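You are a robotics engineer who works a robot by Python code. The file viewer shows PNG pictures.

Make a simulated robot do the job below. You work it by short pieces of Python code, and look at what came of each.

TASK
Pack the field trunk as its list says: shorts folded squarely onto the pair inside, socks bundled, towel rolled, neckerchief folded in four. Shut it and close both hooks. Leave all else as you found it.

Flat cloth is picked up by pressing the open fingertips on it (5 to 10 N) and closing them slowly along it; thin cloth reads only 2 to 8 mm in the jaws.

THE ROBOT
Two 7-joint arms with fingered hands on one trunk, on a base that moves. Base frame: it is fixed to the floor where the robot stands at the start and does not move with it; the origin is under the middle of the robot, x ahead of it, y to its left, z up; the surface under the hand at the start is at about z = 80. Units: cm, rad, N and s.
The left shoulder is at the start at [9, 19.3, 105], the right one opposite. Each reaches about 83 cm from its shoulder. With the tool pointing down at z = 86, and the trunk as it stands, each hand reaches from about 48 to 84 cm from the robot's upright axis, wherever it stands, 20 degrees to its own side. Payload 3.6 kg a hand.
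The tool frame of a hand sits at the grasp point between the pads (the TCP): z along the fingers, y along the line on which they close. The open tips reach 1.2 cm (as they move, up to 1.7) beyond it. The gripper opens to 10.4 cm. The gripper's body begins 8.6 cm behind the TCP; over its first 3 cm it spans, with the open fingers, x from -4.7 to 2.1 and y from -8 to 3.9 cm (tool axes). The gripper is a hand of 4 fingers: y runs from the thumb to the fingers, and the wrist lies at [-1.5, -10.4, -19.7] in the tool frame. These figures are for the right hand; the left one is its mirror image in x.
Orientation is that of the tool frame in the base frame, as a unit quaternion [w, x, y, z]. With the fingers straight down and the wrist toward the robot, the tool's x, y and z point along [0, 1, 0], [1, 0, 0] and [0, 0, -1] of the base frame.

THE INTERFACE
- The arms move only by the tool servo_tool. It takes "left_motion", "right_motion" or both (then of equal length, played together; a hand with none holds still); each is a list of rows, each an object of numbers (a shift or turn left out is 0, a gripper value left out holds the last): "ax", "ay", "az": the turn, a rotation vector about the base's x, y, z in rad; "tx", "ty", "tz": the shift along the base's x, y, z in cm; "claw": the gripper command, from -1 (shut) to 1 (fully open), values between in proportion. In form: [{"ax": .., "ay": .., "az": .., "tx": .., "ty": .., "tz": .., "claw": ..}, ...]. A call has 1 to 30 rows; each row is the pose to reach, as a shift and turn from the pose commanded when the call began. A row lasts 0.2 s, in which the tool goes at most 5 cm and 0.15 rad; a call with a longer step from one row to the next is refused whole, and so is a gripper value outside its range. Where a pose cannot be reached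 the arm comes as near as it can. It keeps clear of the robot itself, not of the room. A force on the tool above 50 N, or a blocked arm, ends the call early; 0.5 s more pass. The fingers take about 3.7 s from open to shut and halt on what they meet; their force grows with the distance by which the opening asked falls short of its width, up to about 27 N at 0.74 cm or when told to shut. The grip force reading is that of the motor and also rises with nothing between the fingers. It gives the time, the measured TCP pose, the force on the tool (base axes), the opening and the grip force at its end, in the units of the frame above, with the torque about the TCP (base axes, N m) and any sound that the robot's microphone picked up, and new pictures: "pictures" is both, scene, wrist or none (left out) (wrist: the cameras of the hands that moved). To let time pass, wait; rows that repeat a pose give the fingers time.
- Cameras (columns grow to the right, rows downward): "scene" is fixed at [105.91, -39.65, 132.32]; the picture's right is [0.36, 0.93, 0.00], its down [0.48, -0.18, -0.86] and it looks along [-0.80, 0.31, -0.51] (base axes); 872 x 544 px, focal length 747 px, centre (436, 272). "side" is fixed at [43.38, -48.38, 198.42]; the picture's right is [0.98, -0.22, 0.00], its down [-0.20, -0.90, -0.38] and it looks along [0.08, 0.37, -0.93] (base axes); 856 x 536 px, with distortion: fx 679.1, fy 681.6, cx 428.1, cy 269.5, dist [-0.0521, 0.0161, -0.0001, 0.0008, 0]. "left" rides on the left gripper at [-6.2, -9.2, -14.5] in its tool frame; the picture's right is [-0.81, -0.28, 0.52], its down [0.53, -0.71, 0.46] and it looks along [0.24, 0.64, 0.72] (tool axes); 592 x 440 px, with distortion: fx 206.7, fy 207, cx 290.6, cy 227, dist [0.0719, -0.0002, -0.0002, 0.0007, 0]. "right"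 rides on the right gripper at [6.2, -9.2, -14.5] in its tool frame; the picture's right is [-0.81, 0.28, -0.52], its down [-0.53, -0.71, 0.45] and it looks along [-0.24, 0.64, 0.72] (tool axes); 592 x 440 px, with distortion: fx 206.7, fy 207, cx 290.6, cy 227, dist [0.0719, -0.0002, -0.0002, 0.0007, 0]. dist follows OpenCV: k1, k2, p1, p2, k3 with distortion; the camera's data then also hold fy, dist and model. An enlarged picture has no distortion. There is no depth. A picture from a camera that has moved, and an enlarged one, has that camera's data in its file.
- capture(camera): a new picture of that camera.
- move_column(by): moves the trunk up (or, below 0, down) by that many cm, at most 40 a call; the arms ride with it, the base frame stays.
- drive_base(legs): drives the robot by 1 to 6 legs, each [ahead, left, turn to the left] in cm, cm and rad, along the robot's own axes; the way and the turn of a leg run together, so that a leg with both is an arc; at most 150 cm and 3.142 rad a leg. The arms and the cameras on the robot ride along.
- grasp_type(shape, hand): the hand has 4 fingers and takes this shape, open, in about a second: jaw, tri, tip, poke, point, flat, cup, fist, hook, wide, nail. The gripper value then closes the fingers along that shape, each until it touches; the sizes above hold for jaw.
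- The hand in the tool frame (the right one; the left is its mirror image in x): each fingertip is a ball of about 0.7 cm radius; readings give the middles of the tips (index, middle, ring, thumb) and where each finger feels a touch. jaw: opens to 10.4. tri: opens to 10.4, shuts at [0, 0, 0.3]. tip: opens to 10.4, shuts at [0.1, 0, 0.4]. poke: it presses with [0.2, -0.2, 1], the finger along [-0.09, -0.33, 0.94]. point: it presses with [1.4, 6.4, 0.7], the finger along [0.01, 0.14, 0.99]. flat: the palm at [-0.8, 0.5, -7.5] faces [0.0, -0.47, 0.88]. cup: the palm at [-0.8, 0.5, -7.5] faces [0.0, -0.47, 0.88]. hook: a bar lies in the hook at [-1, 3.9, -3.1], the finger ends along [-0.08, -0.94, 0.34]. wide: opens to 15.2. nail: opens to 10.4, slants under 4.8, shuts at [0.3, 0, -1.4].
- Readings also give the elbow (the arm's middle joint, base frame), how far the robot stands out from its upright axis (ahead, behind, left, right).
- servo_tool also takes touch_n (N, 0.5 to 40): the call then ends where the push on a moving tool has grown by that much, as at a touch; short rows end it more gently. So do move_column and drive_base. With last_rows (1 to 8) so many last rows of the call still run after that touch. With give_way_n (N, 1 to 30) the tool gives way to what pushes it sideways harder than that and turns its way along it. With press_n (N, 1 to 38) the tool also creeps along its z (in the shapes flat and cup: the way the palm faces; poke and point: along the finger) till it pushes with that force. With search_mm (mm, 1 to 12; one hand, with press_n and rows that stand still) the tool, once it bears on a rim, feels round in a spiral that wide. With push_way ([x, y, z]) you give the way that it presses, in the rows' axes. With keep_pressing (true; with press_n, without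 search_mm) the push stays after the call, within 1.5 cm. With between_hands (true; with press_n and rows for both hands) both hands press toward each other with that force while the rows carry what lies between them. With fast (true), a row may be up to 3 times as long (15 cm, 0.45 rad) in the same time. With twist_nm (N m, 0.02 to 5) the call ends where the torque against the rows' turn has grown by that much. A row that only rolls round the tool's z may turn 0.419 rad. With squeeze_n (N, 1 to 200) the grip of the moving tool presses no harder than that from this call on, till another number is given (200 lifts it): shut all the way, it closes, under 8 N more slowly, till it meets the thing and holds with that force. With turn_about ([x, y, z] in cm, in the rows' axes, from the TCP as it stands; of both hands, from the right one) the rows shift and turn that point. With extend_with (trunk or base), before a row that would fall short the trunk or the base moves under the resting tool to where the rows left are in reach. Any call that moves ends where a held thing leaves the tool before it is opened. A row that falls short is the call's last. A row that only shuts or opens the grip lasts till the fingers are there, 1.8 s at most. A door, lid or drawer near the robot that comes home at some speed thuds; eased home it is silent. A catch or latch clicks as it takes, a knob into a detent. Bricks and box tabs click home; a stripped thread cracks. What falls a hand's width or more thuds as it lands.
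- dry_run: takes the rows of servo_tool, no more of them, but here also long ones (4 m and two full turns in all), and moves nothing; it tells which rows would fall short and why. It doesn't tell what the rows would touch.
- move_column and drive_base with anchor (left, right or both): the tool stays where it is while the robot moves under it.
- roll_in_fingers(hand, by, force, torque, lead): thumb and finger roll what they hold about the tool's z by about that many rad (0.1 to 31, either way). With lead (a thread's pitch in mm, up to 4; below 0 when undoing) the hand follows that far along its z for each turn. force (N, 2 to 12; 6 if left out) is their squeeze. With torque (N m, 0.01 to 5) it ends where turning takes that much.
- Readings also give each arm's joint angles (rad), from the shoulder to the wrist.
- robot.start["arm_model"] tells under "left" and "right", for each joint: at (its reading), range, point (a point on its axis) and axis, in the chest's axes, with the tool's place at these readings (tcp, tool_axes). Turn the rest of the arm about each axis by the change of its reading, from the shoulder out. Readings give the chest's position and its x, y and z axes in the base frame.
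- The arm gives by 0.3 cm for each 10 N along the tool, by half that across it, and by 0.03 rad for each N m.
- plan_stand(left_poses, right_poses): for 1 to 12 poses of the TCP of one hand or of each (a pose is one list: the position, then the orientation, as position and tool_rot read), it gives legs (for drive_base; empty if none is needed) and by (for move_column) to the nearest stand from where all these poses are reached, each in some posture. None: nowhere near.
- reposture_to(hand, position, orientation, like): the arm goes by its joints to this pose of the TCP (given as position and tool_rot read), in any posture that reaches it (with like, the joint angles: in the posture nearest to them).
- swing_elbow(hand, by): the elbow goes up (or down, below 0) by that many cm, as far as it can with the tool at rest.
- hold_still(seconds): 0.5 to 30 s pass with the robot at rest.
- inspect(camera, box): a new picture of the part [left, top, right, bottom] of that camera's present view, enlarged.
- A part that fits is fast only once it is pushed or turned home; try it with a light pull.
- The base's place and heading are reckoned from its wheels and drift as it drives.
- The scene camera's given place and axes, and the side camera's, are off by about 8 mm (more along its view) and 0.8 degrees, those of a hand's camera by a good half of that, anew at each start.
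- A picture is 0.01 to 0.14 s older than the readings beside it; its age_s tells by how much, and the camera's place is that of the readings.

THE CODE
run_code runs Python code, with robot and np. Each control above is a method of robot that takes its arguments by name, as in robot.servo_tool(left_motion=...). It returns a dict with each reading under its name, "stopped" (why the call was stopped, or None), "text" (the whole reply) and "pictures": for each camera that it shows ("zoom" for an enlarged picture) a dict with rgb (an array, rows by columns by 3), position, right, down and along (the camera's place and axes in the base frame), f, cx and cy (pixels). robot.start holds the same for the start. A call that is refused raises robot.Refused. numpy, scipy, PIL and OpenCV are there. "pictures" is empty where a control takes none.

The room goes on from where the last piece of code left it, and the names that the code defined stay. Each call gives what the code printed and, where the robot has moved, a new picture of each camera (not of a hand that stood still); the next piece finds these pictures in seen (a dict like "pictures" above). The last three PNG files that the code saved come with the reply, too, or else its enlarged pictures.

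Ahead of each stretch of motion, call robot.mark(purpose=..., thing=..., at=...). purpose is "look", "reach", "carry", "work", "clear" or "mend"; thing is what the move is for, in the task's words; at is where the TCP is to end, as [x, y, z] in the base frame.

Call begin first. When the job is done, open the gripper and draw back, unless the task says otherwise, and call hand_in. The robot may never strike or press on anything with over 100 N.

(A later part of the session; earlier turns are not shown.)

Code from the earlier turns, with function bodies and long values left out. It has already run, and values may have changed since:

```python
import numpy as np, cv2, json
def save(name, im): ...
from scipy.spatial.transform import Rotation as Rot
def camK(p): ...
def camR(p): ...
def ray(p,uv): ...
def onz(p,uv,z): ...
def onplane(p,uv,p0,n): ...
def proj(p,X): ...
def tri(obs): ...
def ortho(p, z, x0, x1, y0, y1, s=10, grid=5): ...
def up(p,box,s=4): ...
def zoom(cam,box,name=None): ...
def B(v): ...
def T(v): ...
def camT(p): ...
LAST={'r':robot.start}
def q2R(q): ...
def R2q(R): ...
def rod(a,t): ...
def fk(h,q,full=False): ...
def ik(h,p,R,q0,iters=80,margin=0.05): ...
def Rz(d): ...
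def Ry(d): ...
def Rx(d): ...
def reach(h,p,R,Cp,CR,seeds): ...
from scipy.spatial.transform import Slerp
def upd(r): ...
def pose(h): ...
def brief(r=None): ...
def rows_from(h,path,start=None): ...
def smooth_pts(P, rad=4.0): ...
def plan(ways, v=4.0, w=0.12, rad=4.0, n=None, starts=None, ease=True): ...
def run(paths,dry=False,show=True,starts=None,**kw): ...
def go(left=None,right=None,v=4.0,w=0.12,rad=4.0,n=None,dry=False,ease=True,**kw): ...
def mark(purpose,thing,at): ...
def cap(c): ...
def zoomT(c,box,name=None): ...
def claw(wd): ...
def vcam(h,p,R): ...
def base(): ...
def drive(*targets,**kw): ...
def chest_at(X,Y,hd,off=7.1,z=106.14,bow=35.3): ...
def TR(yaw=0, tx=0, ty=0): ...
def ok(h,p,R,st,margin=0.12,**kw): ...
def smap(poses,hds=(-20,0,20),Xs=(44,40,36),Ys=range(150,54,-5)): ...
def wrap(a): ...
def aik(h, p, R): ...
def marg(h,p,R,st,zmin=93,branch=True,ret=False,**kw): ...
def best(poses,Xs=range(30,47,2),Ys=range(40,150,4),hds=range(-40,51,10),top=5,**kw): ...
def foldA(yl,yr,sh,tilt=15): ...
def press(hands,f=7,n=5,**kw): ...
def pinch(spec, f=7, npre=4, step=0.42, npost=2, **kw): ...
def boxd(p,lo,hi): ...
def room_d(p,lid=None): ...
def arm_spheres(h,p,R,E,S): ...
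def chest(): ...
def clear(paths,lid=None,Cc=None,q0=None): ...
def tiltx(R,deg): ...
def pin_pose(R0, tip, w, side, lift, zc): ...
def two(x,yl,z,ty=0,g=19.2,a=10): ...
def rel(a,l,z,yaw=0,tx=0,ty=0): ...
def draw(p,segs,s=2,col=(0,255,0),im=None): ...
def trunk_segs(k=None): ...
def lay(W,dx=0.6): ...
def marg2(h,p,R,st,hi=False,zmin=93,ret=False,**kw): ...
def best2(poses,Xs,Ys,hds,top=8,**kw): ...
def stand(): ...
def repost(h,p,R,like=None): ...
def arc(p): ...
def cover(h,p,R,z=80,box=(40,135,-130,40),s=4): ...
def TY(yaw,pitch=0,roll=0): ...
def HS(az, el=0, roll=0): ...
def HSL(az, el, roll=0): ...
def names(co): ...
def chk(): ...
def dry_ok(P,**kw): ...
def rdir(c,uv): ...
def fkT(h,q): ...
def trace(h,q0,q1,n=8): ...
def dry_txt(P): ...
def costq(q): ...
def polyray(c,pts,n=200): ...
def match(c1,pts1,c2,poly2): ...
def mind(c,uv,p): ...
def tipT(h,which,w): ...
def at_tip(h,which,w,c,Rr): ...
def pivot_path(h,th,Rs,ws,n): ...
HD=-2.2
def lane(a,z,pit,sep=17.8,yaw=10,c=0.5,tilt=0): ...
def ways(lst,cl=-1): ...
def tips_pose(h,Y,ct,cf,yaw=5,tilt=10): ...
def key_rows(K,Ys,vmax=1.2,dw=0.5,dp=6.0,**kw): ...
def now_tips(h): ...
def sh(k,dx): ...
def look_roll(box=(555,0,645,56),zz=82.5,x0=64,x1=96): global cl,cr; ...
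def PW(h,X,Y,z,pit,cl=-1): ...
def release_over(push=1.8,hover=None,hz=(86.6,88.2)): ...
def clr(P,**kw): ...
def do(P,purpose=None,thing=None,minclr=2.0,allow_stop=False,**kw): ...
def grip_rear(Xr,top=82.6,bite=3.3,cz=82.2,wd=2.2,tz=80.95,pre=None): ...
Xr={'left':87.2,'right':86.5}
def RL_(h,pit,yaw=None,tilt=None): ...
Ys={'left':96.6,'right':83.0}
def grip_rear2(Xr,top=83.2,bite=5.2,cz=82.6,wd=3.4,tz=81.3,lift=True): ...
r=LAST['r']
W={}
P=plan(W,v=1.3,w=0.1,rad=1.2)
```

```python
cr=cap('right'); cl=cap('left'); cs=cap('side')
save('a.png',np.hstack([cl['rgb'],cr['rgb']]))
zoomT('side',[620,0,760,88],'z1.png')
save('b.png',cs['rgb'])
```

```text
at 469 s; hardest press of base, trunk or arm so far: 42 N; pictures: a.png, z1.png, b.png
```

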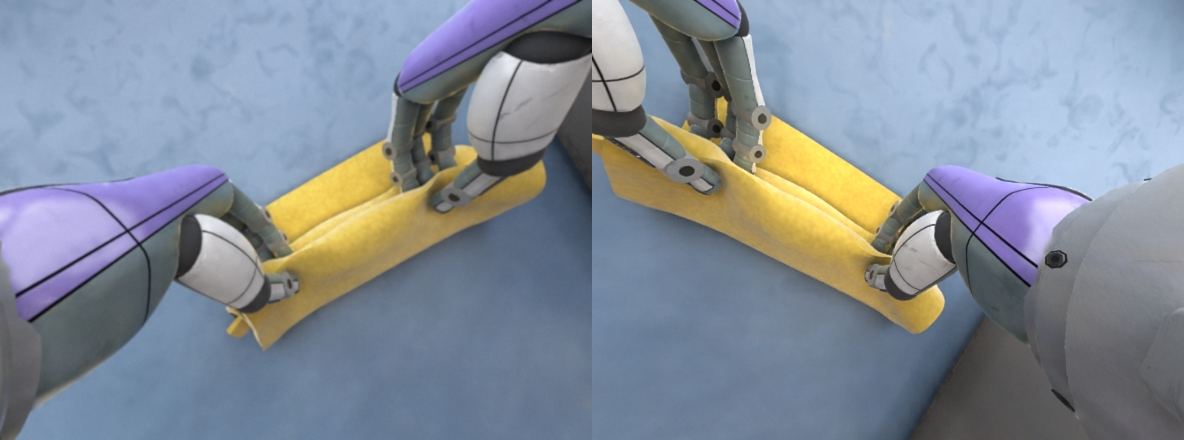

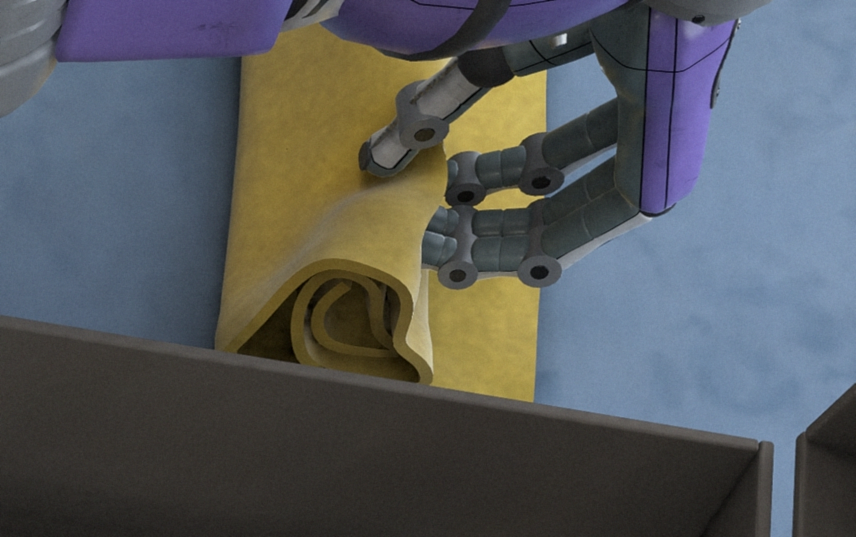

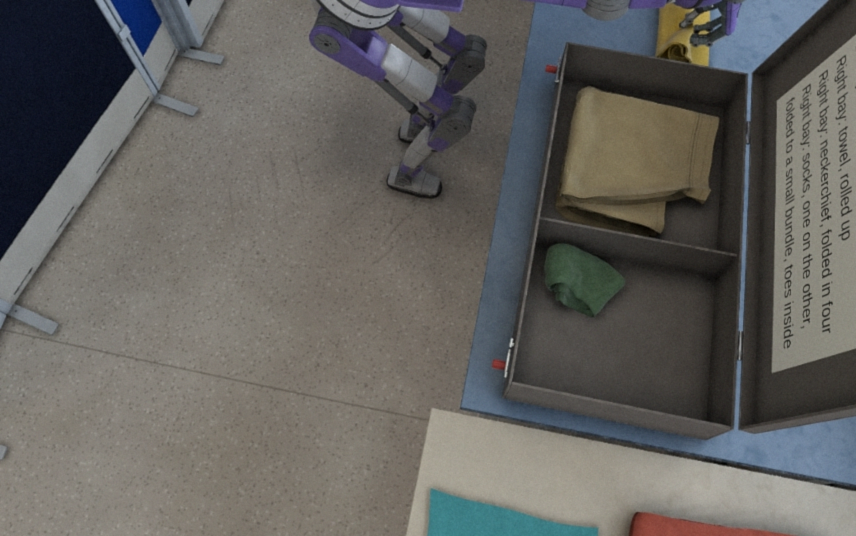

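```python
Ys={'left':96.5,'right':82.8}
for h in ('left','right'): print(h,now_tips(h))
P=release_over(push=1.4,hover={'left':91.8,'right':91.2},hz=(87.6,89.4))
print(len(P['left']))
print(clr(P))
do(P,'work','towel')
look_roll(box=(620,0,760,88),x0=82,x1=110)
```

```text
left ((np.float64(95.56301757756889), np.float64(85.19220373064003)), (np.float64(97.40202068870985), np.float64(83.44157009605708)))
right ((np.float64(94.86480588613054), np.float64(85.30324739613282)), (np.float64(96.5932663024035), np.float64(83.47462730822886)))
17
(5.8, "left least clearance (np.float64(5.8), 'knuck', 'table', 0) joint margin 0.35 end q [ 1.81  0.87 -1.23  2.17  0.54 -1.1   1.28]\nright least clearance (np.float64(6.2), 'knuck', 'table', 0) joint margin 0.36 end q [ 2.38  0.68 -1.84  2.15  0.59 -1.33  1.7 ]\n")
L T [92.9  95.87 88.84] y [ 0.91 -0.16  0.37] z [ 0.32 -0.28 -0.9 ] F [ 0.03 -0.31 -0.1 ] w 3.46 ff 0.0 q [ 1.8   0.86 -1.22  2.17  0.53 -1.11  1.27]
R T [92.25 82.11 88.79] y [ 0.94 -0.03  0.35] z [ 0.35  0.02 -0.94] F [ 0.4  -1.36  0.  ] w 3.62 ff 0.2 q [ 2.35  0.68 -1.82  2.15  0.58 -1.34  1.69]
t 473.3 base T [35.02 91.07] hd -2.4 chest [ 42.31  90.85 106.37] bow 35.2 col [-28.0, 25.6]
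   > left joints allow a turn about the tool's z of: [0.698, -1.92]
   > right joints allow a turn about the tool's z of: [1.571, -1.047]
   > hardest press of base, trunk or arm so far: 42 N
   > stops so far: 1
at 473 s; hardest press of base, trunk or arm so far: 42 N; pictures: scene, right, left, side, z1.png, o1.png
```

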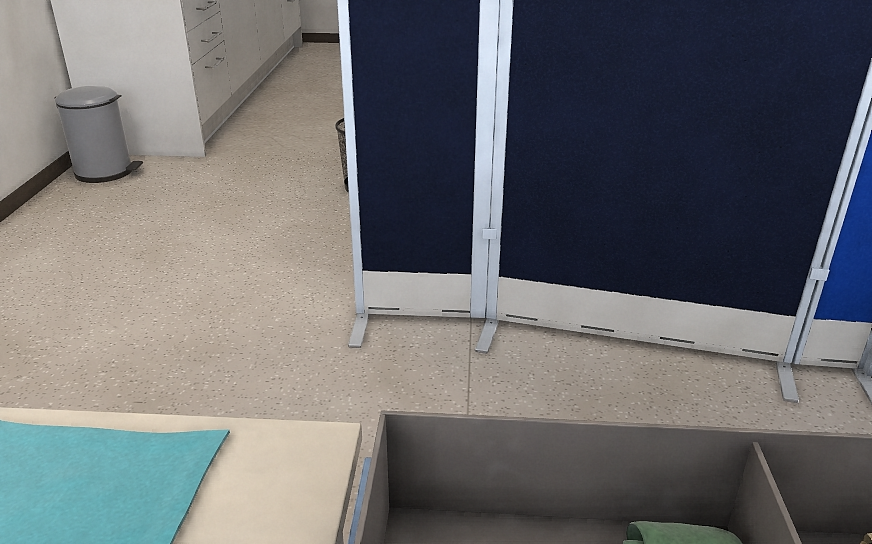

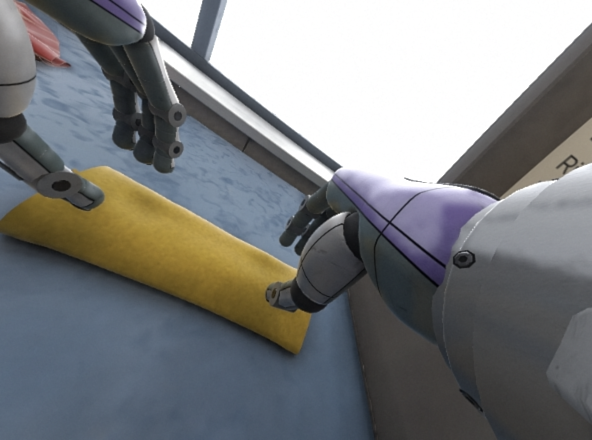

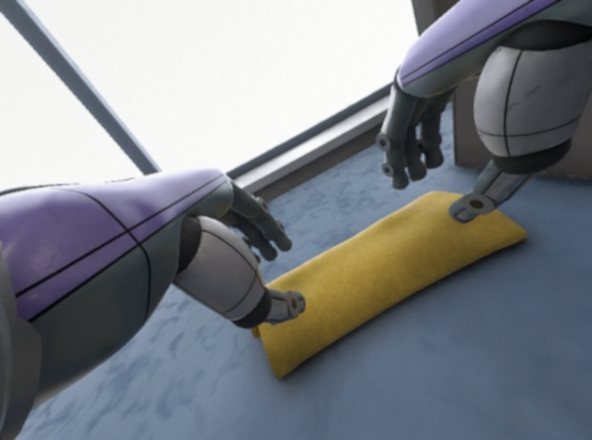

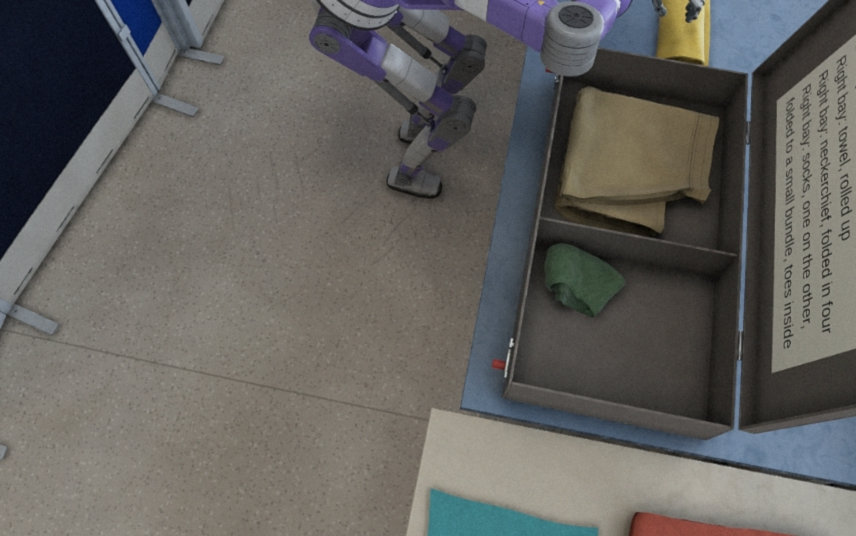

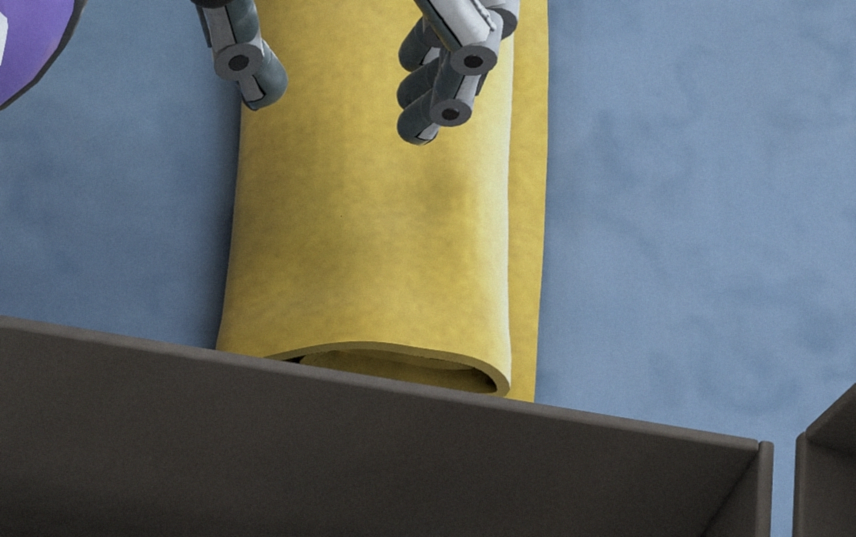

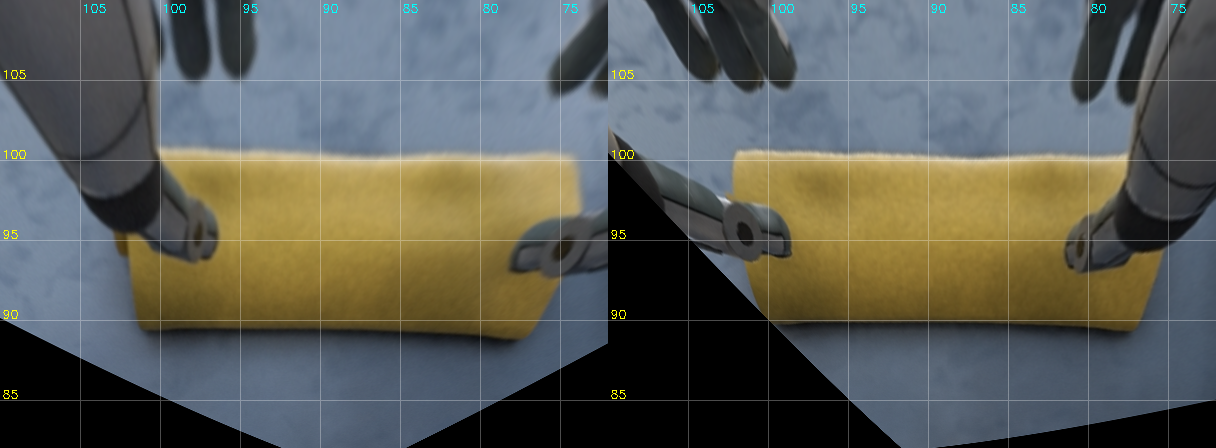

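```python
save('o1.png',np.hstack([ortho(cl,81.2,82,110,72,110,s=16),ortho(cr,81.2,82,110,72,110,s=16)]))
Xr={'left':93.9,'right':93.6}
P=grip_rear2(Xr,top=83.2,tz=81.65,lift=False)
print(len(P['left']),clr(P))
do(P,'reach','towel',squeeze_n=8)
look_roll(box=(620,0,760,88),x0=82,x1=110)
```

```text
13 (4.3, "left least clearance (np.float64(5.9), 'thumbbase', 'table', 4) joint margin 0.49 end q [ 1.78  0.78 -1.28  1.92  0.67 -1.    1.17]\nright least clearance (np.float64(4.3), 'fore2', 'lwall', 4) joint margin 0.51 end q [ 2.27  0.61 -1.85  1.9   0.7  -1.16  1.58]\n")
L T [95.98 95.74 82.68] y [ 0.96 -0.17  0.22] z [ 0.17 -0.29 -0.94] F [ 0.11 -1.93  3.  ] w 2.02 ff 8.1 q [ 1.78  0.78 -1.27  1.92  0.67 -0.99  1.16]
R T [95.65 82.01 82.67] y [ 0.98 -0.03  0.19] z [ 0.19  0.03 -0.98] F [-0.06 -0.36  2.9 ] w 2.47 ff 8.0 q [ 2.27  0.62 -1.84  1.9   0.69 -1.17  1.57]
t 476.6 base T [35.02 91.07] hd -2.4 chest [ 42.28  90.85 106.32] bow 35.2 col [-28.0, 25.6]
   > left joints allow a turn about the tool's z of: [0.524, -2.269]
   > right joints allow a turn about the tool's z of: [2.094, -0.873]
   > hardest press of base, trunk or arm so far: 42 N
   > stops so far: 1
at 477 s; hardest press of base, trunk or arm so far: 42 N; pictures: scene, right, left, side, z1.png, o1.png
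```

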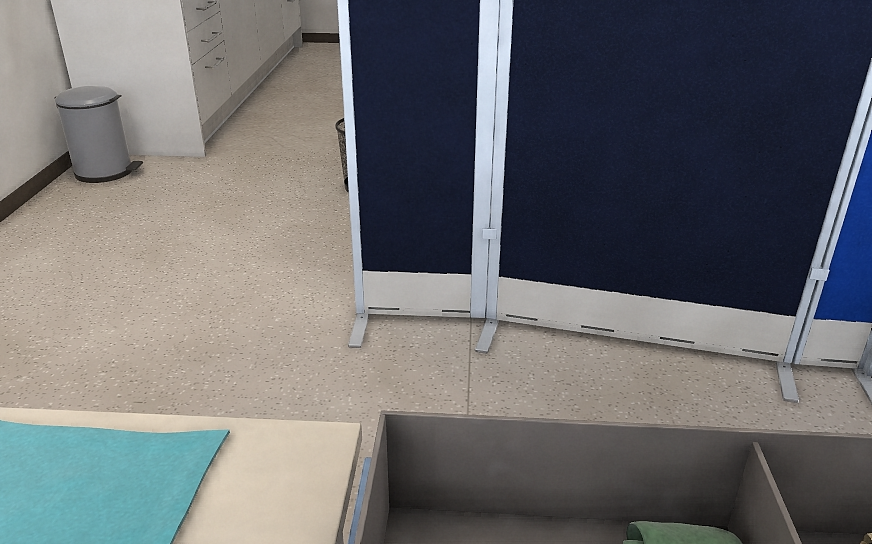

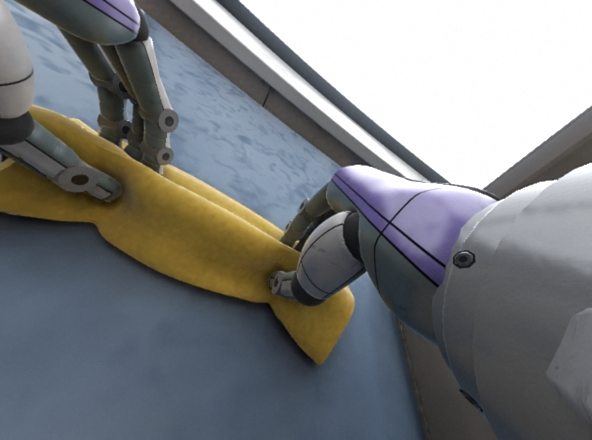

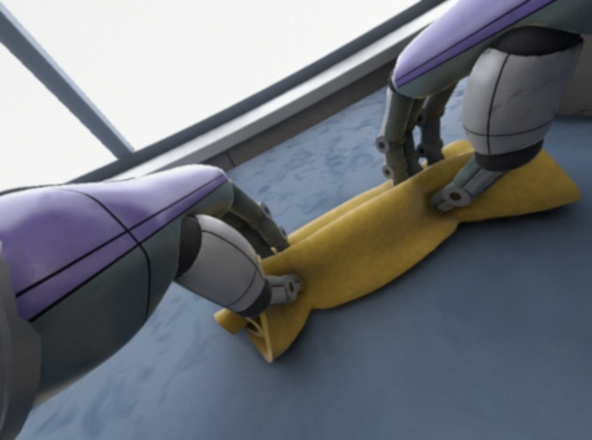

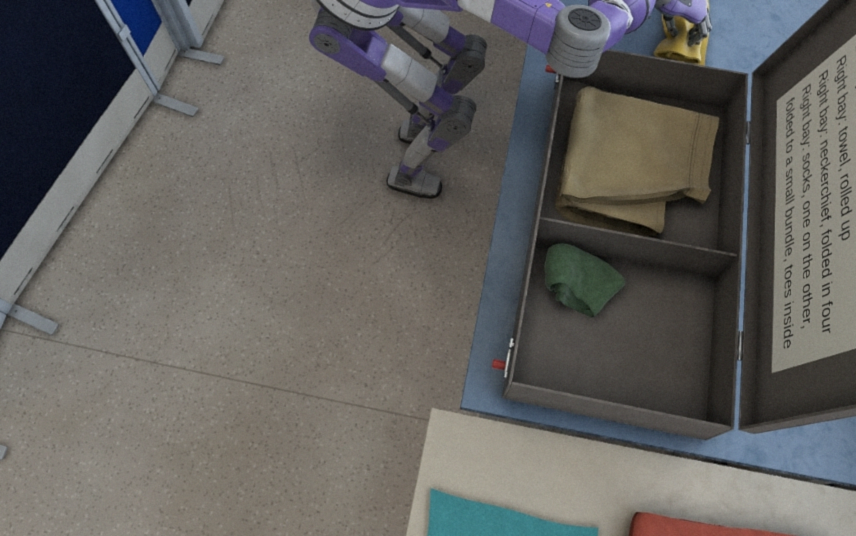

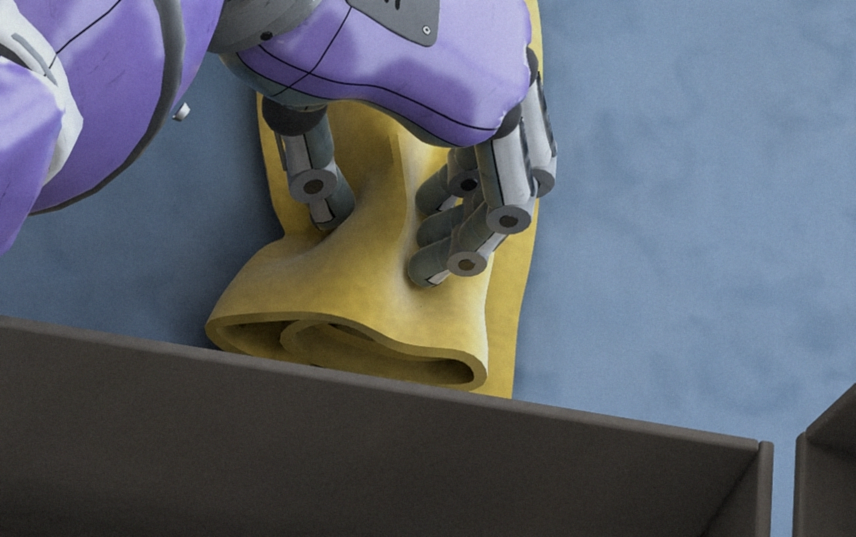

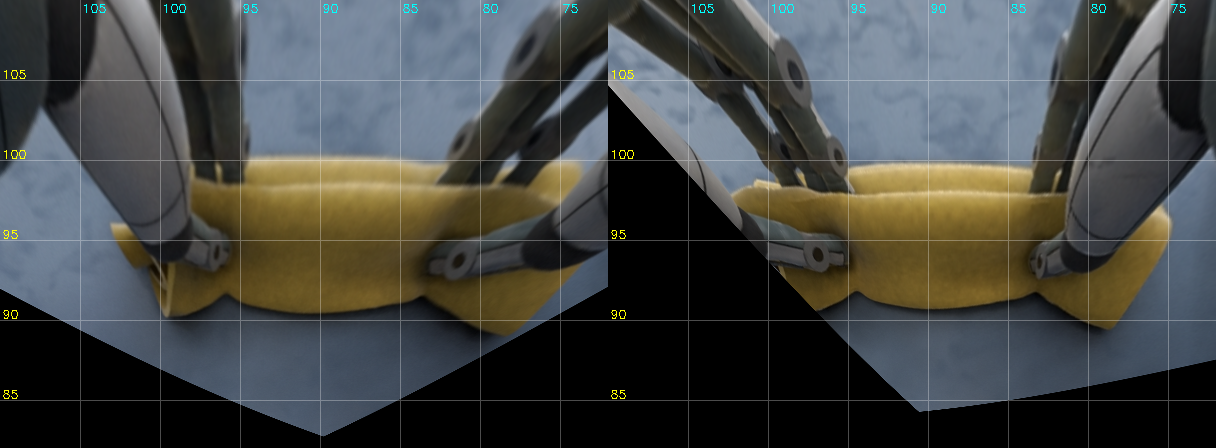

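```python
Yh={h:pose(h)[0][1] for h in ('left','right')}; X0={h:pose(h)[0][0] for h in ('left','right')}
def PWs(lst): return {h:[PW(h,X0[h]+dx,Yh[h]+dx*np.tan(np.radians(HD)),z,pit) for dx,z,pit in lst] for h in ('left','right')}
P=plan(PWs([(-0.3,85.6,4),(-2.4,88.2,-10),(-4.6,87.8,-20)]),v=1.8,w=0.1,rad=2)
print(len(P['left']),clr(P))
do(P,'work','towel')
look_roll(box=(620,0,760,88),x0=82,x1=110)
```

```text
8 (5.5, "left least clearance (np.float64(7.0), 'thumbbase', 'table', 0) joint margin 0.6 end q [ 2.    0.68 -1.22  1.69  1.37 -1.39  0.98]\nright least clearance (np.float64(5.5), 'fore2', 'lwall', 0) joint margin 0.56 end q [ 2.4   0.54 -1.72  1.61  1.5  -1.36  1.11]\n")
L T [91.35 95.93 87.6 ] y [ 0.94 -0.17 -0.31] z [-0.34 -0.26 -0.9 ] F [-0.18 -1.29 -0.8 ] w 1.61 ff 7.2 q [ 2.    0.68 -1.22  1.69  1.37 -1.39  0.98]
R T [91.1  82.15 87.69] y [ 0.94 -0.04 -0.35] z [-0.34  0.05 -0.94] F [-0.32 -0.26 -0.5 ] w 2.11 ff 8.2 q [ 2.38  0.53 -1.71  1.61  1.49 -1.37  1.11]
t 478.7 base T [35.02 91.07] hd -2.4 chest [ 42.31  90.85 106.34] bow 35.2 col [-28.0, 25.6]
   > left joints allow a turn about the tool's z of: [1.92, -1.92]
   > right joints allow a turn about the tool's z of: [1.571, -1.92]
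   > hardest press of base, trunk or arm so far: 42 N
   > stops so far: 1
at 479 s; hardest press of base, trunk or arm so far: 42 N; pictures: scene, right, left, side, z1.png, o1.png
```

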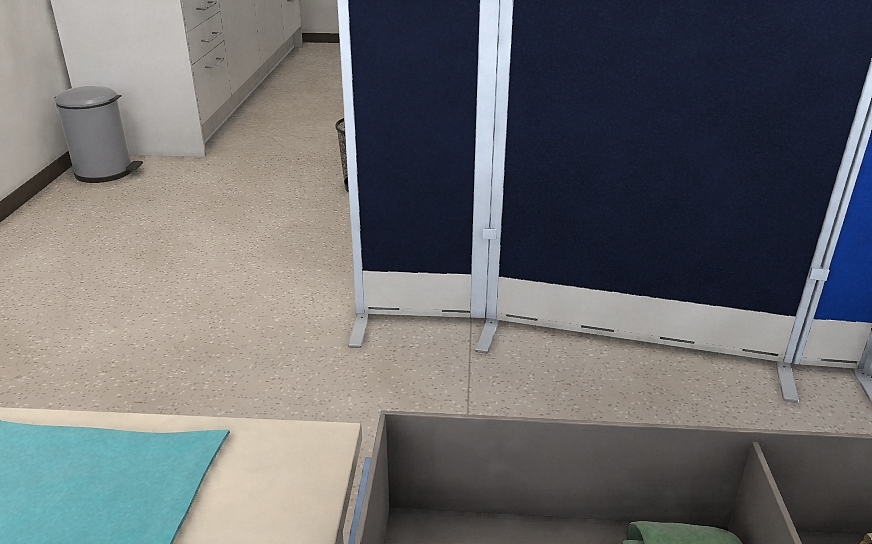

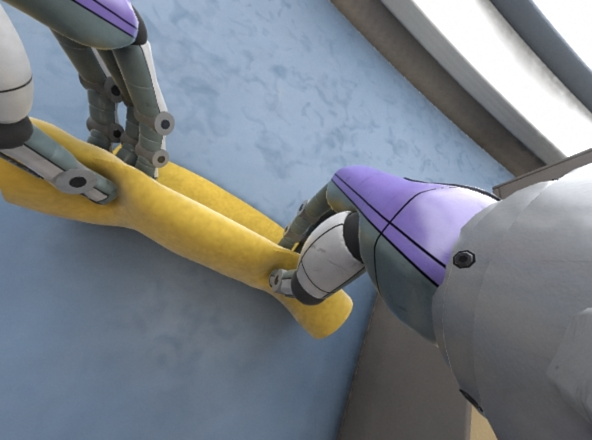

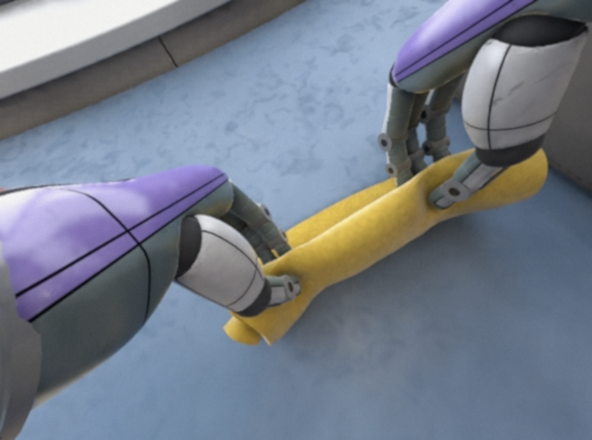

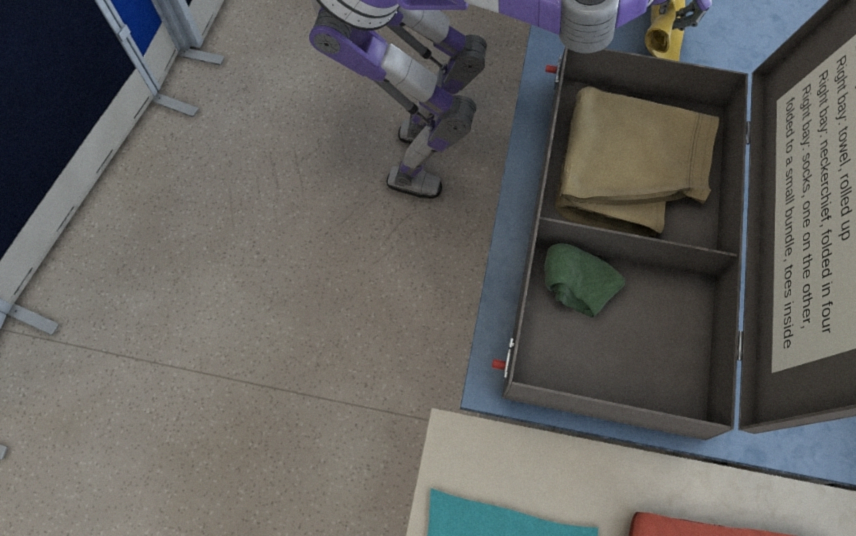

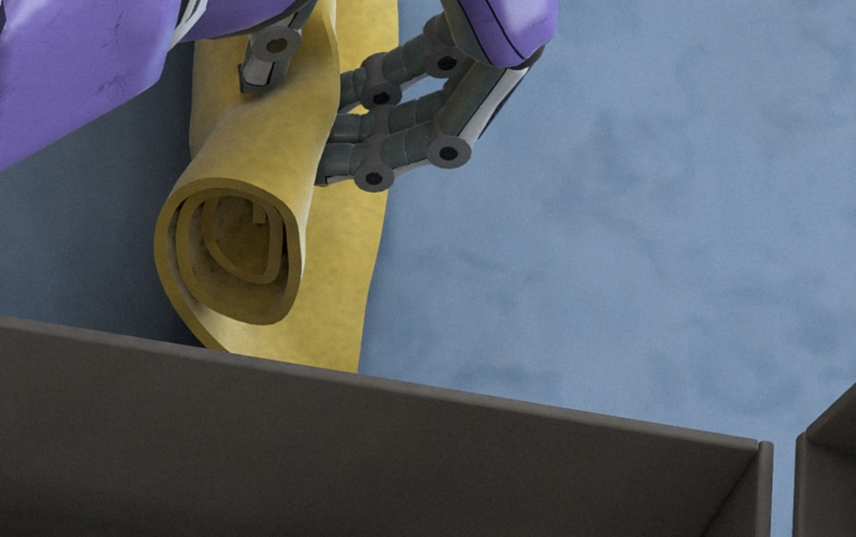

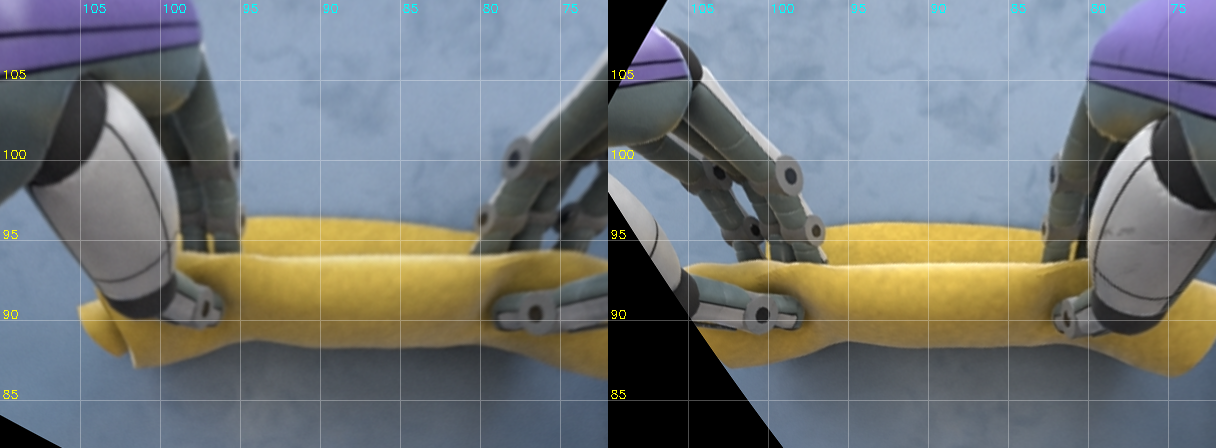

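```python
P=plan(PWs([(-5.3,86.0,-24),(-3.0,85.4,-34),(-0.9,84.0,-44)]),v=1.2,w=0.08,rad=1.2)
print(len(P['left']),clr(P))
do(P,'work','towel')
look_roll(box=(620,0,760,88),x0=82,x1=110)
```

```text
8 (4.6, "left least clearance (np.float64(4.6), 'knuck', 'table', 7) joint margin 0.4 end q [ 2.03  0.35 -1.25  0.92  1.6  -1.61  0.63]\nright least clearance (np.float64(5.1), 'knuck', 'table', 7) joint margin 0.39 end q [ 2.23  0.17 -1.69  0.73  1.77 -1.62  0.58]\n")
L T [95.04 95.82 84.05] y [ 0.74 -0.16 -0.65] z [-0.67 -0.25 -0.7 ] F [ 0.28 -0.86 -0.9 ] w 1.61 ff 7.9 q [ 2.02  0.35 -1.23  0.94  1.59 -1.61  0.64]
R T [94.73 82.05 84.01] y [ 0.72 -0.03 -0.7 ] z [-0.69  0.06 -0.72] F [-0.56 -0.69 -0.6 ] w 2.11 ff 8.2 q [ 2.23  0.17 -1.69  0.72  1.77 -1.62  0.58]
t 480.9 base T [35.02 91.07] hd -2.4 chest [ 42.32  90.87 106.29] bow 35.3 col [-28.0, 25.6]
   > left joints allow a turn about the tool's z of: [0.873, -0.873]
   > right joints allow a turn about the tool's z of: [0.524, -0.698]
   > hardest press of base, trunk or arm so far: 42 N
   > stops so far: 1
at 481 s; hardest press of base, trunk or arm so far: 42 N; pictures: scene, right, left, side, z1.png, o1.png
```

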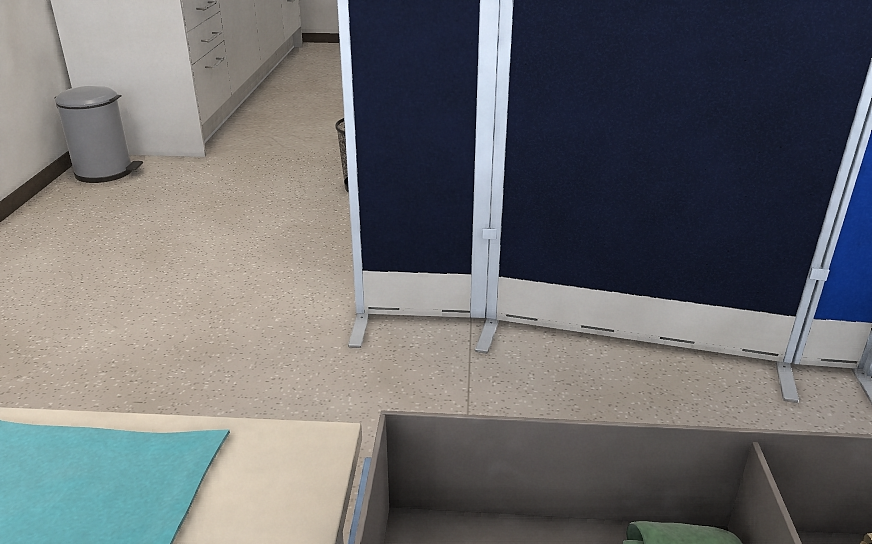

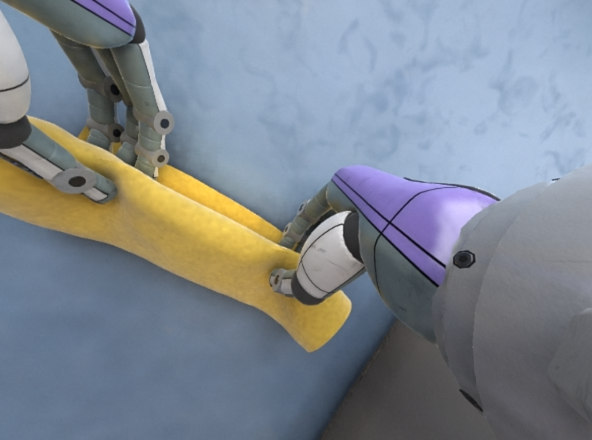

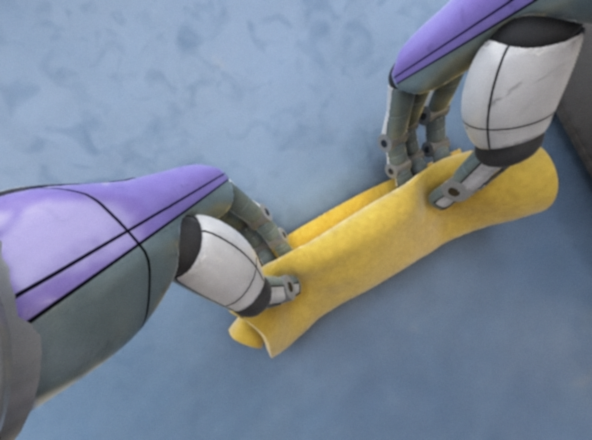

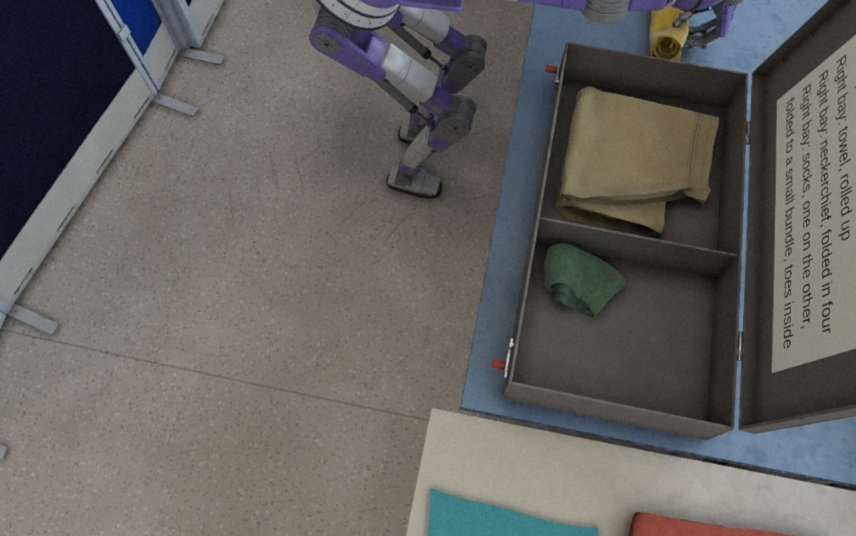

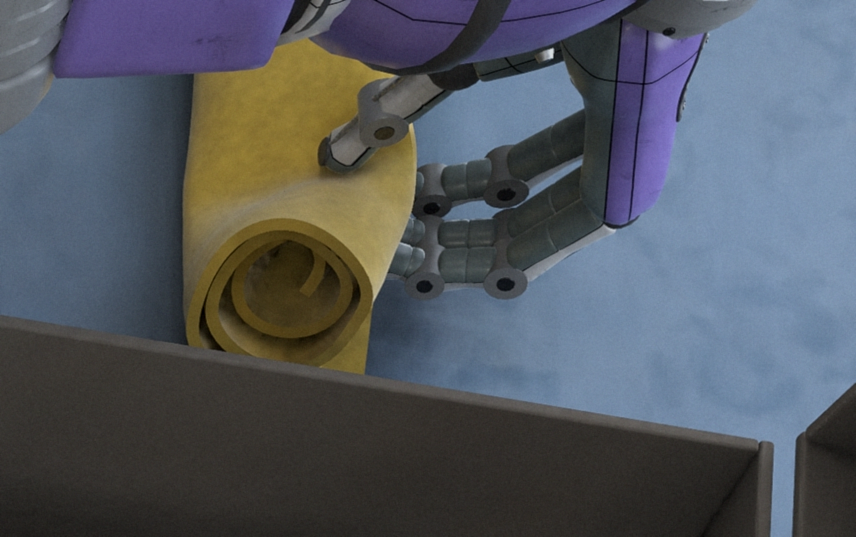

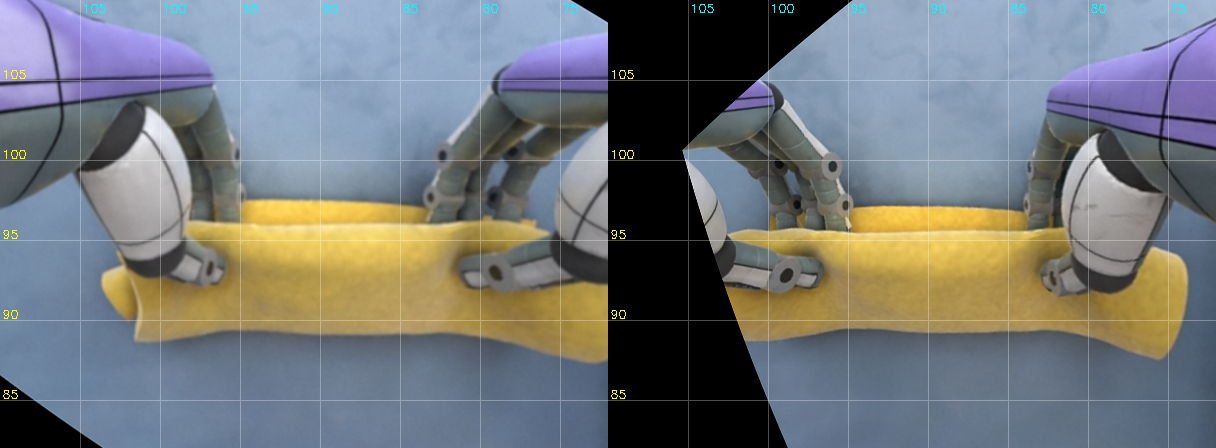

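```python
for st in [(35,20,-2.4),(35,14,-2.4),(38,18,-2.4),(35,26,-2.4),(38,12,-2.4)]:
    out=[]
    for (Y,z,pit,lean) in [(13,101,15,10),(13,87,15,0),(8,85,-5,0),(4,83.5,-30,0),(4,83.5,-30,10),(8,100,-15,15)]:
        R=Rz(HD)@Ry(-lean)@TY(90,pit)
        out.append(marg2('right',(85,Y,z),R,st))
    print(st,out)
```

```text
(35, 20, -2.4) [0.72, 0.77, 0.78, 0.63, 0.63, 0.54]
(35, 14, -2.4) [0.72, 0.77, 0.79, 0.64, 0.66, 0.54]
(38, 18, -2.4) [0.59, 0.63, 0.64, 0.61, 0.51, 0.54]
(35, 26, -2.4) [0.73, 0.8, 0.77, 0.6, 0.62, 0.53]
(38, 12, -2.4) [0.61, 0.64, 0.66, 0.63, 0.57, 0.54]
at 481 s; hardest press of base, trunk or arm so far: 42 N; pictures: none, as the robot has not moved
```

```python
Ys={'left':96.6,'right':82.8}
K={}
for h in ('left','right'):
    t=now_tips(h); (tx,tz),(fx,fz)=t; print(h,np.round(t,2))
    K[h]=[t,((tx+0.5,tz+0.1),(fx+1.5,fz+0.3)),((tx+0.9,tz+0.4),(fx+3.2,fz+1.6)),((tx+0.1,tz+2.6),(fx+3.2,fz+4.2))]
P=key_rows(K,Ys,dw=0.5,vmax=1.5)
st={h:(P[h][-1][0],P[h][-1][1]) for h in P}
Rg=Rz(HD)@TY(0,14)
A=plan({'left':[((93,102,93),RL_('left',0),claw(6)),((84,114,102),Rz(HD)@TY(-8,25),claw(6))],
        'right':[((94.5,84.5,89.5),Rz(HD)@TY(0,-5),claw(8.6)),((92.7,89.5,89.0),Rg,claw(8.6))]},v=3.5,w=0.12,rad=3,starts=st)
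for h in P: P[h]=P[h]+A[h]
print(len(P['left']),clr(P), marg2('left',(84,114,102),Rz(HD)@TY(-8,25),stand()))
do(P,'clear','towel')
look_roll(box=(620,0,760,88),x0=82,x1=110)
```

```text
left [[93.83 84.88]
 [95.91 82.9 ]]
right [[93.53 84.87]
 [95.63 82.63]]
19 (5.3, "left least clearance (np.float64(5.3), 'knuck', 'table', 0) joint margin 0.06 end q [ 2.09  1.5  -1.01  2.45  1.1  -1.15  0.93]\nright least clearance (np.float64(5.4), 'knuck', 'table', 0) joint margin 0.42 end q [ 2.45  0.4  -1.85  1.95  0.83 -1.36  1.72]\n") 0.07
L T [ 84.06 114.   101.93] y [ 0.89 -0.16  0.42] z [ 0.41 -0.07 -0.91] F [-0.25 -0.66  0.  ] w 5.81 ff 0.1 q [ 2.06  1.5  -0.99  2.45  1.1  -1.15  0.93]
R T [92.64 89.47 88.98] y [ 0.97 -0.04  0.24] z [ 0.24 -0.01 -0.97] F [-0.17 -0.84 -0.4 ] w 8.59 ff 0.0 q [ 2.46  0.39 -1.86  1.96  0.83 -1.36  1.73]
t 485.2 base T [35.02 91.07] hd -2.4 chest [ 42.31  90.85 106.37] bow 35.2 col [-28.0, 25.6]
   > left joints allow a turn about the tool's z of: [3.84, -1.92]
   > right joints allow a turn about the tool's z of: [1.745, -1.047]
   > hardest press of base, trunk or arm so far: 42 N
   > stops so far: 1
at 485 s; hardest press of base, trunk or arm so far: 42 N; pictures: scene, right, left, side, z1.png, o1.png
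```

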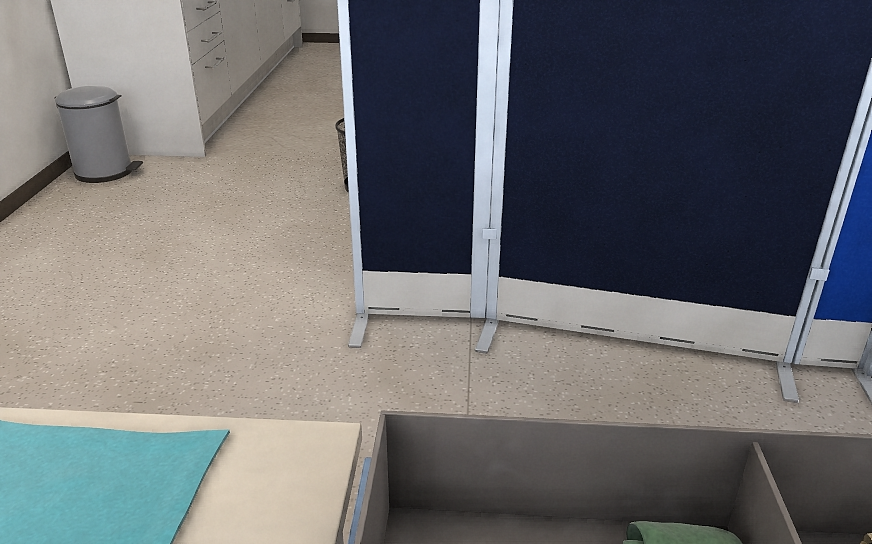

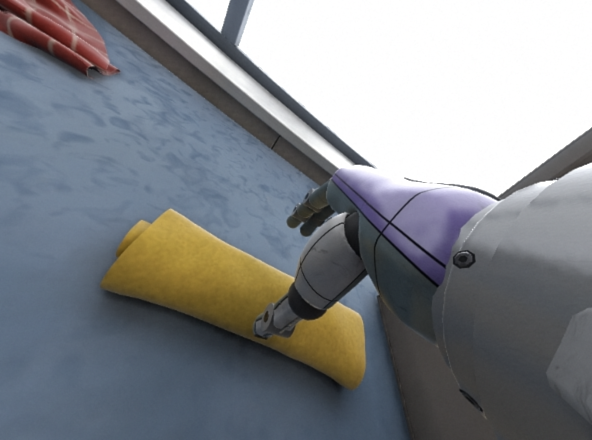

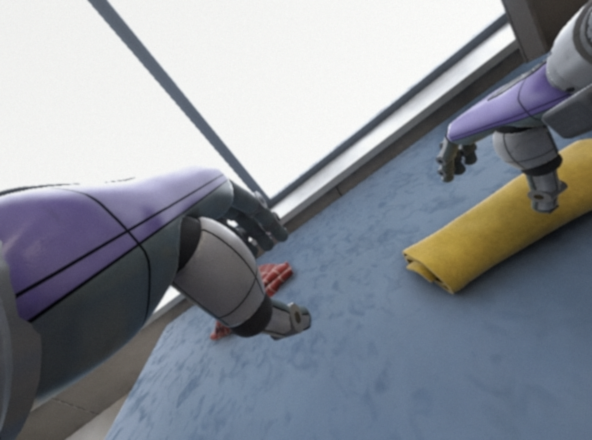

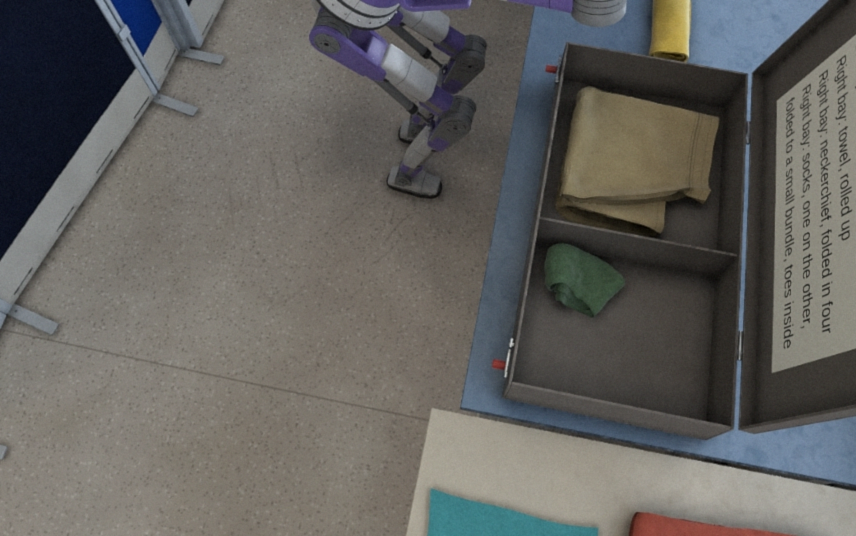

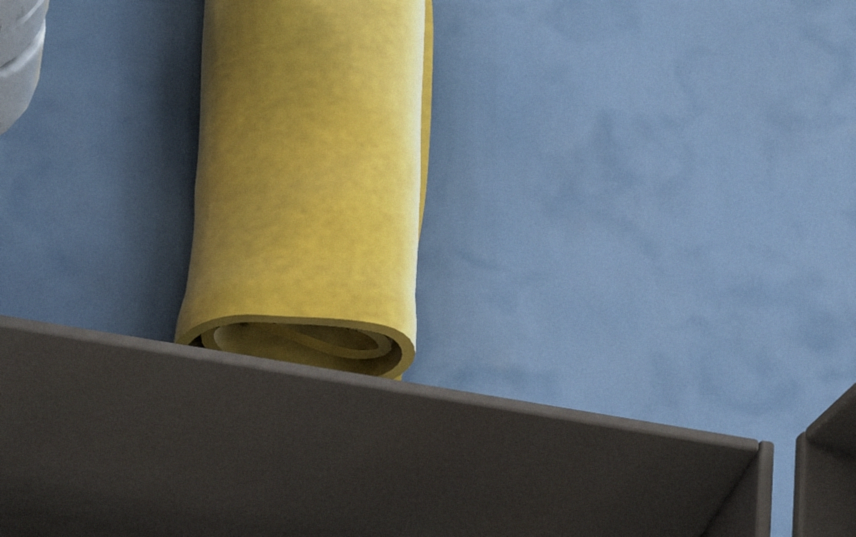

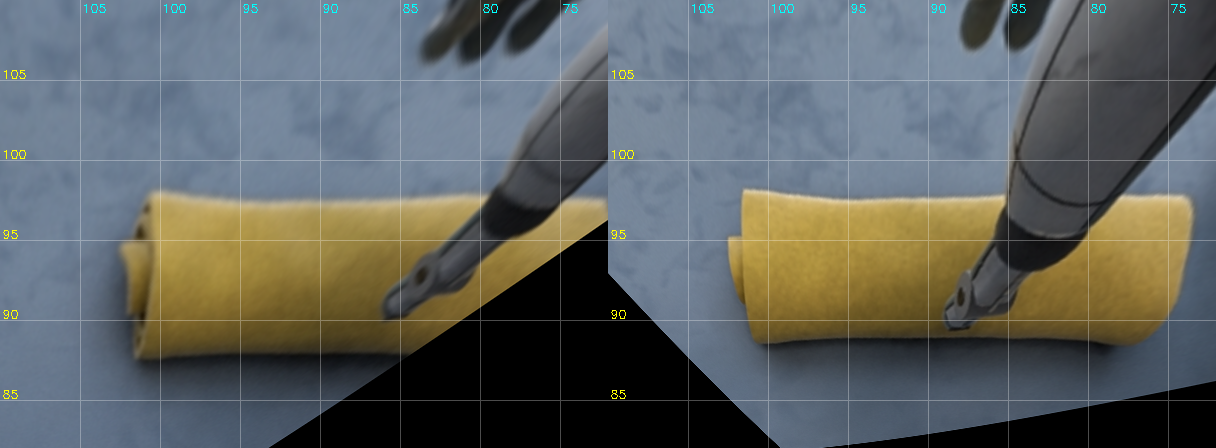

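```python
Xc,Yc=93.3,89.0
P=plan({'right':[((Xc-0.1,Yc,85.5),Rz(HD)@TY(0,9),claw(9.2)),((Xc,Yc,82.25),Rz(HD)@TY(0,6),claw(9.2))]},v=2.2,w=0.1,rad=1)
for s in np.linspace(0,1,11)[1:]:
    P['right'].append((np.array([Xc,Yc,82.25+0.7*s]),Rz(HD)@TY(0,6+4*s),claw(9.2-5.4*s)))
P['right']+=[(P['right'][-1][0],P['right'][-1][1],-1)]*2
print(len(P['right']),clr(P))
do(P,'reach','towel',squeeze_n=9)
look_roll(box=(620,0,760,88),x0=82,x1=110)
```

```text
18 (6.4, "right least clearance (np.float64(6.4), 'knuck', 'table', 5) joint margin 0.52 end q [ 2.35  0.38 -1.91  1.88  0.78 -1.28  1.73]\n")
L T [ 84.07 113.99 101.92] y [ 0.9  -0.16  0.42] z [ 0.41 -0.07 -0.91] F [-0.46 -0.43  0.2 ] w 5.81 ff 0.0 q [ 2.06  1.5  -0.99  2.45  1.1  -1.15  0.93]
R T [93.32 89.03 83.01] y [ 0.98 -0.03  0.18] z [ 0.18 -0.01 -0.98] F [ 0.25 -1.75  1.5 ] w 0.26 ff 8.9 q [ 2.35  0.39 -1.91  1.88  0.77 -1.28  1.72]
t 490.8 base T [35.02 91.07] hd -2.4 chest [ 42.29  90.85 106.38] bow 35.2 col [-28.0, 25.6]
   > right joints allow a turn about the tool's z of: [1.92, -0.873]
   > hardest press of base, trunk or arm so far: 42 N
   > stops so far: 1
at 491 s; hardest press of base, trunk or arm so far: 42 N; pictures: scene, right, side, z1.png, o1.png
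```

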